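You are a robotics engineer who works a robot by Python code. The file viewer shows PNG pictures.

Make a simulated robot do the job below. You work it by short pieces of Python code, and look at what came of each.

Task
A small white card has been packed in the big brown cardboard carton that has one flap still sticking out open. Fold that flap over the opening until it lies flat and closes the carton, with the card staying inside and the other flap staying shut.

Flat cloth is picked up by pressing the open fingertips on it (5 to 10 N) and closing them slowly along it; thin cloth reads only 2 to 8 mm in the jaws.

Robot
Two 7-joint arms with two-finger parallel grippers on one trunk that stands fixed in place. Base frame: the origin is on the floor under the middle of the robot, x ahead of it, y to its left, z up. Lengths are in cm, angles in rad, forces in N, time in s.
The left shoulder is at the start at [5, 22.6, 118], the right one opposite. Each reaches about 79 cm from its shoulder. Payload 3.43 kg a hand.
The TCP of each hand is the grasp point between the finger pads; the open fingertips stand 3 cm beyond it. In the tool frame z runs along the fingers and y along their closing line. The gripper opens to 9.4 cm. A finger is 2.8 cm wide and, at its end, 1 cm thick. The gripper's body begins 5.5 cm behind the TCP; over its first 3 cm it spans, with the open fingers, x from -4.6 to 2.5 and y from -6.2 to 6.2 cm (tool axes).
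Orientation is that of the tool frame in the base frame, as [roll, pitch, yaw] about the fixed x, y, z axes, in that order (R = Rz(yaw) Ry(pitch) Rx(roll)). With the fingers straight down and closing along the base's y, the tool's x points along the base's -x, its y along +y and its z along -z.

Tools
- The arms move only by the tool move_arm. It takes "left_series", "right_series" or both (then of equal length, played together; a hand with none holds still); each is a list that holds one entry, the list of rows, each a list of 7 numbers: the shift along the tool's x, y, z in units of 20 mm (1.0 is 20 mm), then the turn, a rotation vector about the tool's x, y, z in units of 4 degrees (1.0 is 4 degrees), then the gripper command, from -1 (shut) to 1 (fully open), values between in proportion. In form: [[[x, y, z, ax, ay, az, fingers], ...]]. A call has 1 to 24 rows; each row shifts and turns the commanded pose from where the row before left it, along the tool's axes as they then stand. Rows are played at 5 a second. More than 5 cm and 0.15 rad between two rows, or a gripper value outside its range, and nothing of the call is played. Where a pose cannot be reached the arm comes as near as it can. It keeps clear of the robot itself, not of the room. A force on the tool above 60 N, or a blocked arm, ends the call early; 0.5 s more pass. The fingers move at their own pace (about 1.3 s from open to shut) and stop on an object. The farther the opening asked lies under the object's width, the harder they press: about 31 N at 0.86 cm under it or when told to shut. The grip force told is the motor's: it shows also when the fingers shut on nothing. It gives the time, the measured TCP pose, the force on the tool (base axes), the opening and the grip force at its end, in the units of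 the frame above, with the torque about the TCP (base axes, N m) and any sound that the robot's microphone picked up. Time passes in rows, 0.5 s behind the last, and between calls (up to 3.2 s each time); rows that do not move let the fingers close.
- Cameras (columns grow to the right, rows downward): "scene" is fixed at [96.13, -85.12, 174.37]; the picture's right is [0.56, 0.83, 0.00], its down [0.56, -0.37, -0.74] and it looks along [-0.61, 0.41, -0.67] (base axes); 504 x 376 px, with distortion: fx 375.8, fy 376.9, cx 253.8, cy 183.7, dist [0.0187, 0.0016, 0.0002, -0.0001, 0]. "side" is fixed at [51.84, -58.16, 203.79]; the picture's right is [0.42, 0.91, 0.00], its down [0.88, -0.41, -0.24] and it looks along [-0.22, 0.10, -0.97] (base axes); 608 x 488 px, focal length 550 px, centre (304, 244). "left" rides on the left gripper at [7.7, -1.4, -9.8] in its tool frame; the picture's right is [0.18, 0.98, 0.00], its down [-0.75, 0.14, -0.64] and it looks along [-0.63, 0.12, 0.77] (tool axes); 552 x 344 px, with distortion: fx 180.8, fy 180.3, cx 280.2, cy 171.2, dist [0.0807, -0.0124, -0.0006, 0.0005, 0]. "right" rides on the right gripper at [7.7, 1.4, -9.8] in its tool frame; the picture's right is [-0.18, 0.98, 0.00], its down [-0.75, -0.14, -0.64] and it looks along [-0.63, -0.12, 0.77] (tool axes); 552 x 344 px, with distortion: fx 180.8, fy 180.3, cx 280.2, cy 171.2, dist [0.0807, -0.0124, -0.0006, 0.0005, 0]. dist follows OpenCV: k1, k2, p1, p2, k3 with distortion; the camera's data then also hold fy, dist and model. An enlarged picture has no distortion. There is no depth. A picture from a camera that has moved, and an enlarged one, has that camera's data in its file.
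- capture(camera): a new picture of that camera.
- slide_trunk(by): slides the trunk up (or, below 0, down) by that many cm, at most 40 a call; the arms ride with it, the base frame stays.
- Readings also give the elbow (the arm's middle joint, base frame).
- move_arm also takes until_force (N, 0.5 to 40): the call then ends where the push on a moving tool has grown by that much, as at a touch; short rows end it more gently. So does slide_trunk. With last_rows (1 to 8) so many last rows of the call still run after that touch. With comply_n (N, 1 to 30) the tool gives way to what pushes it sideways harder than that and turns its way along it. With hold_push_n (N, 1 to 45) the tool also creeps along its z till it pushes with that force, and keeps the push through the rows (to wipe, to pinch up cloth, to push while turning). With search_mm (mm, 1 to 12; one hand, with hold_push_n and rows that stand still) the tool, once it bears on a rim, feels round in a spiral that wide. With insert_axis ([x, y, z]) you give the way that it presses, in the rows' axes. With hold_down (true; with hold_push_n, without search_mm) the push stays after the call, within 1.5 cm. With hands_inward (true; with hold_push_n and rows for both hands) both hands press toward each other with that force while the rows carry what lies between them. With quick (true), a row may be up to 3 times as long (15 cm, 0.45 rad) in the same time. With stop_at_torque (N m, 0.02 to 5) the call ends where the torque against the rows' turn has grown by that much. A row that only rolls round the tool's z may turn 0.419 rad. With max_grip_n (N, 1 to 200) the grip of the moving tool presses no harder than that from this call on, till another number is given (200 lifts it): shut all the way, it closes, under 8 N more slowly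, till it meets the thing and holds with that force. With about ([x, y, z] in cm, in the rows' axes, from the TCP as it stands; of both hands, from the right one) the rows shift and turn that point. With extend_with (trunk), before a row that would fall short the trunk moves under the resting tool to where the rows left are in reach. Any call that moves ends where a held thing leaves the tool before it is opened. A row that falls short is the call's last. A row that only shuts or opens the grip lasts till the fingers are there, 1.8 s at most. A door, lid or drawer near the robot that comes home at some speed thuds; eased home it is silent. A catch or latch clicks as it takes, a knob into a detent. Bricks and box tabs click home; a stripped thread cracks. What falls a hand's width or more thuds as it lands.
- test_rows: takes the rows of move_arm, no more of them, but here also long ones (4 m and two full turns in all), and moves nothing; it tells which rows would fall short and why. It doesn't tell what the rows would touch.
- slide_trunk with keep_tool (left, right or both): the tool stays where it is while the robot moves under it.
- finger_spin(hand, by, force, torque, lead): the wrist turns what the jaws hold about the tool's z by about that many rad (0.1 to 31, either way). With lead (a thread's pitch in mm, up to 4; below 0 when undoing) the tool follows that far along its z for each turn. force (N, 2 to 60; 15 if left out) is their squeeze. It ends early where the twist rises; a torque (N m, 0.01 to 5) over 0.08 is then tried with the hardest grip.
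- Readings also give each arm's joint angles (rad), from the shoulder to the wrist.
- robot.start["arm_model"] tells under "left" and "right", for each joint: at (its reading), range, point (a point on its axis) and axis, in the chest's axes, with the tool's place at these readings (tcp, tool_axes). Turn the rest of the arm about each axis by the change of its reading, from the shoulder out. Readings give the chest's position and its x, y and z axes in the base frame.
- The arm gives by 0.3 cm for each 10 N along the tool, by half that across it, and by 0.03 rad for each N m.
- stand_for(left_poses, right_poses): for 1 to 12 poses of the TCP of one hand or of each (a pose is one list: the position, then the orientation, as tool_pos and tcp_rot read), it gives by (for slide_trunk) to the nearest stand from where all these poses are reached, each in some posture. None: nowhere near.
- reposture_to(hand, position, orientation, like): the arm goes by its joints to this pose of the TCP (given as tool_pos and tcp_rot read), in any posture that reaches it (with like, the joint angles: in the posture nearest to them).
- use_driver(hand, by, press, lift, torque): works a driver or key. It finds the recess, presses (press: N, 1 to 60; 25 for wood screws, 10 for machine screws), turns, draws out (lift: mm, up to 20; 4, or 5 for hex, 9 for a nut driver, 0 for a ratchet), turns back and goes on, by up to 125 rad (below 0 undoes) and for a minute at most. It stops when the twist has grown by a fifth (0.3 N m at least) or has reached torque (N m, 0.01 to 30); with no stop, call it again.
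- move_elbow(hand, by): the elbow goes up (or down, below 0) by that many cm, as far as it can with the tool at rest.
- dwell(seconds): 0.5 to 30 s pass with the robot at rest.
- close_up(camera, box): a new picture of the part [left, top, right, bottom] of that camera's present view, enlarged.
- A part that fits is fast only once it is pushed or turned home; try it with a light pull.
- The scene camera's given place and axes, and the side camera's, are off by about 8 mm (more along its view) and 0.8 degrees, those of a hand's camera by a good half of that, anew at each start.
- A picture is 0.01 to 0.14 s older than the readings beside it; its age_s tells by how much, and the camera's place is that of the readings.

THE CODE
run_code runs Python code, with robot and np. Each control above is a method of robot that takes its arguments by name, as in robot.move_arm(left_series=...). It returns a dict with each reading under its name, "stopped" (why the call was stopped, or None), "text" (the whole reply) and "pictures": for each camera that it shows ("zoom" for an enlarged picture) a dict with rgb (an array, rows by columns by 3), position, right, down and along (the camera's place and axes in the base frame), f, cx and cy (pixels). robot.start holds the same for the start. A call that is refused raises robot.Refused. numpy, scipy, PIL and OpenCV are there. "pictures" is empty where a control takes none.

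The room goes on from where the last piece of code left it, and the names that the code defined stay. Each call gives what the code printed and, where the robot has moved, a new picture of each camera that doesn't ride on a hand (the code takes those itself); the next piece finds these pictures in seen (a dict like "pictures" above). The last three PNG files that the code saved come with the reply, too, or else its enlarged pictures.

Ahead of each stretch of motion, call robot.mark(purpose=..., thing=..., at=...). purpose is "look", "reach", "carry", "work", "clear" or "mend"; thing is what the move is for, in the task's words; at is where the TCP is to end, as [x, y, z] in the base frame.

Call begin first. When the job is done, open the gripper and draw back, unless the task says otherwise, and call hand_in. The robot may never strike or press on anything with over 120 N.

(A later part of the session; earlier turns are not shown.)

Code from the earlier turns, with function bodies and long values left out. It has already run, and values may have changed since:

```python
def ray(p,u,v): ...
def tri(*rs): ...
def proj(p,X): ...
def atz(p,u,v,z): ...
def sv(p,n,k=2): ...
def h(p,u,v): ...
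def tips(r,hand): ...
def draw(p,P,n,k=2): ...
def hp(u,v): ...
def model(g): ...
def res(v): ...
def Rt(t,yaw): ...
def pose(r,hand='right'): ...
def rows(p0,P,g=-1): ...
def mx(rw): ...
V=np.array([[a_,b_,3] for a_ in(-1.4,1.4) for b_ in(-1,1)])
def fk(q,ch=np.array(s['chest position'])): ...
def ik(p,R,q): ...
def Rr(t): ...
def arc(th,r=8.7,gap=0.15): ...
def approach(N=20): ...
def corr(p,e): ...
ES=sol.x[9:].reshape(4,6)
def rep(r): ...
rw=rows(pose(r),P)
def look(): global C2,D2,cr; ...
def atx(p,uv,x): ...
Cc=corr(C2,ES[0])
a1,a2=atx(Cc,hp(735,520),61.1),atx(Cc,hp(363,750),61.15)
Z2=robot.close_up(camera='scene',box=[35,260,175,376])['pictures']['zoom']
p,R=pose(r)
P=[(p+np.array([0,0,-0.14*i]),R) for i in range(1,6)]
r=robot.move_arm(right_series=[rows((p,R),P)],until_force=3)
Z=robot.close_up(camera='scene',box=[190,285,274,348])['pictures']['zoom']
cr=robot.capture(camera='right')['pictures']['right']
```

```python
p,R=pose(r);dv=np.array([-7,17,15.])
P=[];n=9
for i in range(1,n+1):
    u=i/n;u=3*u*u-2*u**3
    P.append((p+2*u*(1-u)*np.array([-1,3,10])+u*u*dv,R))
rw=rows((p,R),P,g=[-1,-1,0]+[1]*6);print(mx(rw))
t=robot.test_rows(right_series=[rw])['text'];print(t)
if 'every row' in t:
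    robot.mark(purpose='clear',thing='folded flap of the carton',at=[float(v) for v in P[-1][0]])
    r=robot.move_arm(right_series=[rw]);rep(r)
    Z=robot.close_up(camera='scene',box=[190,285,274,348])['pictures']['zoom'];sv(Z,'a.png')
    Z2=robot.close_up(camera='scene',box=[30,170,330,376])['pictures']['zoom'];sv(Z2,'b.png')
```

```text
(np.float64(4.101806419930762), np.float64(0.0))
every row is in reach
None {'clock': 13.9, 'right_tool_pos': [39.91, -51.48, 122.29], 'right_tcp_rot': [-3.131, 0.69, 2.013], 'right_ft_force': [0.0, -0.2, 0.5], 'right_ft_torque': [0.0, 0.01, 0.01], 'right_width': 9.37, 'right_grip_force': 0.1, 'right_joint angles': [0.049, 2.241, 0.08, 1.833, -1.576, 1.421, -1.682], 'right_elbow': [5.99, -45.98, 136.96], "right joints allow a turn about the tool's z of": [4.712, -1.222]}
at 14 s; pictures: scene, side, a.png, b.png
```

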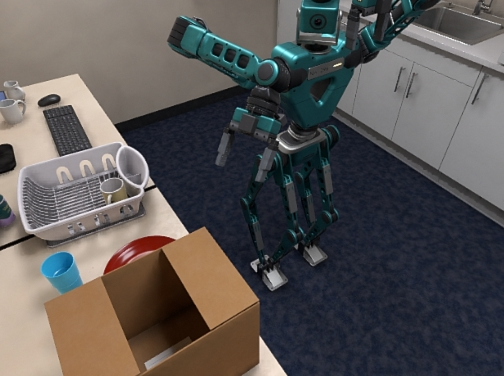

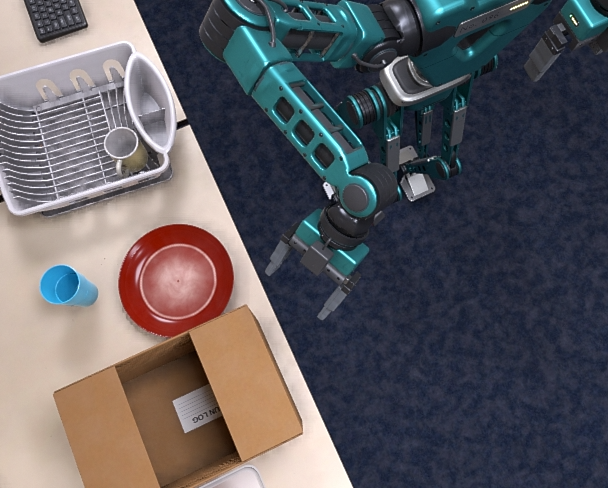

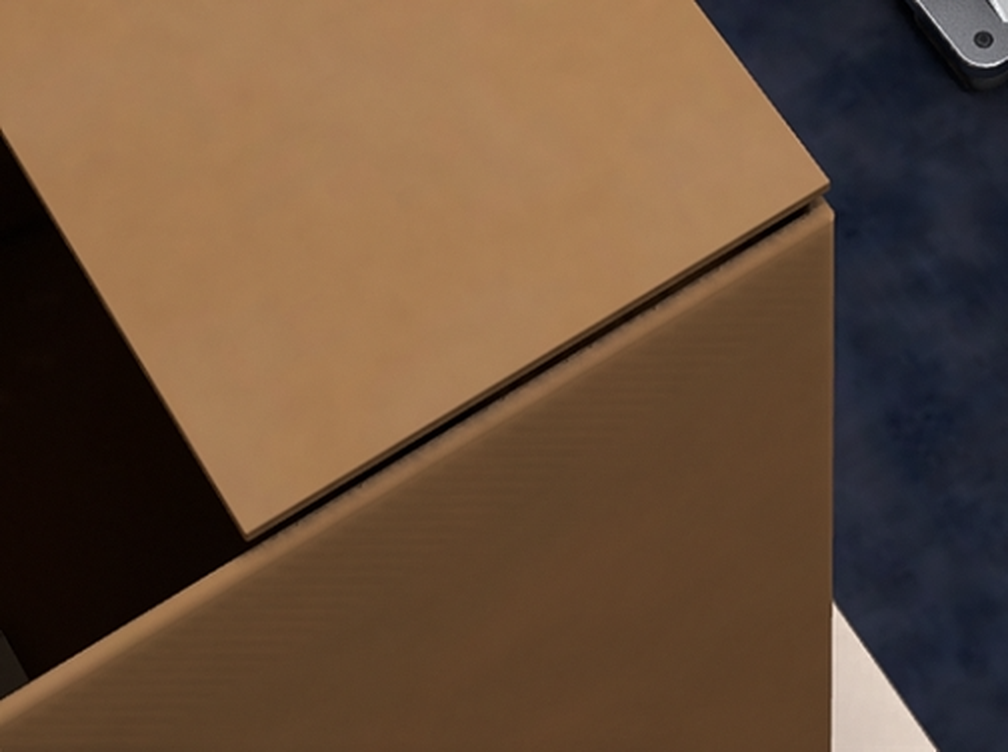

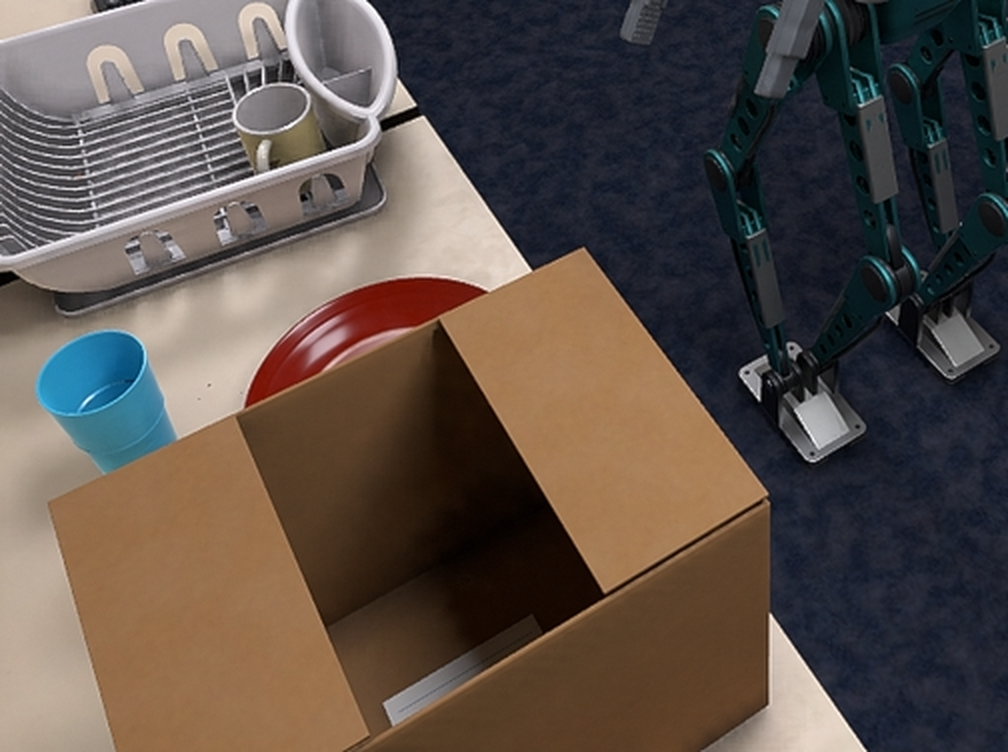

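Request:
hand_in()

```text
Handed in.
```

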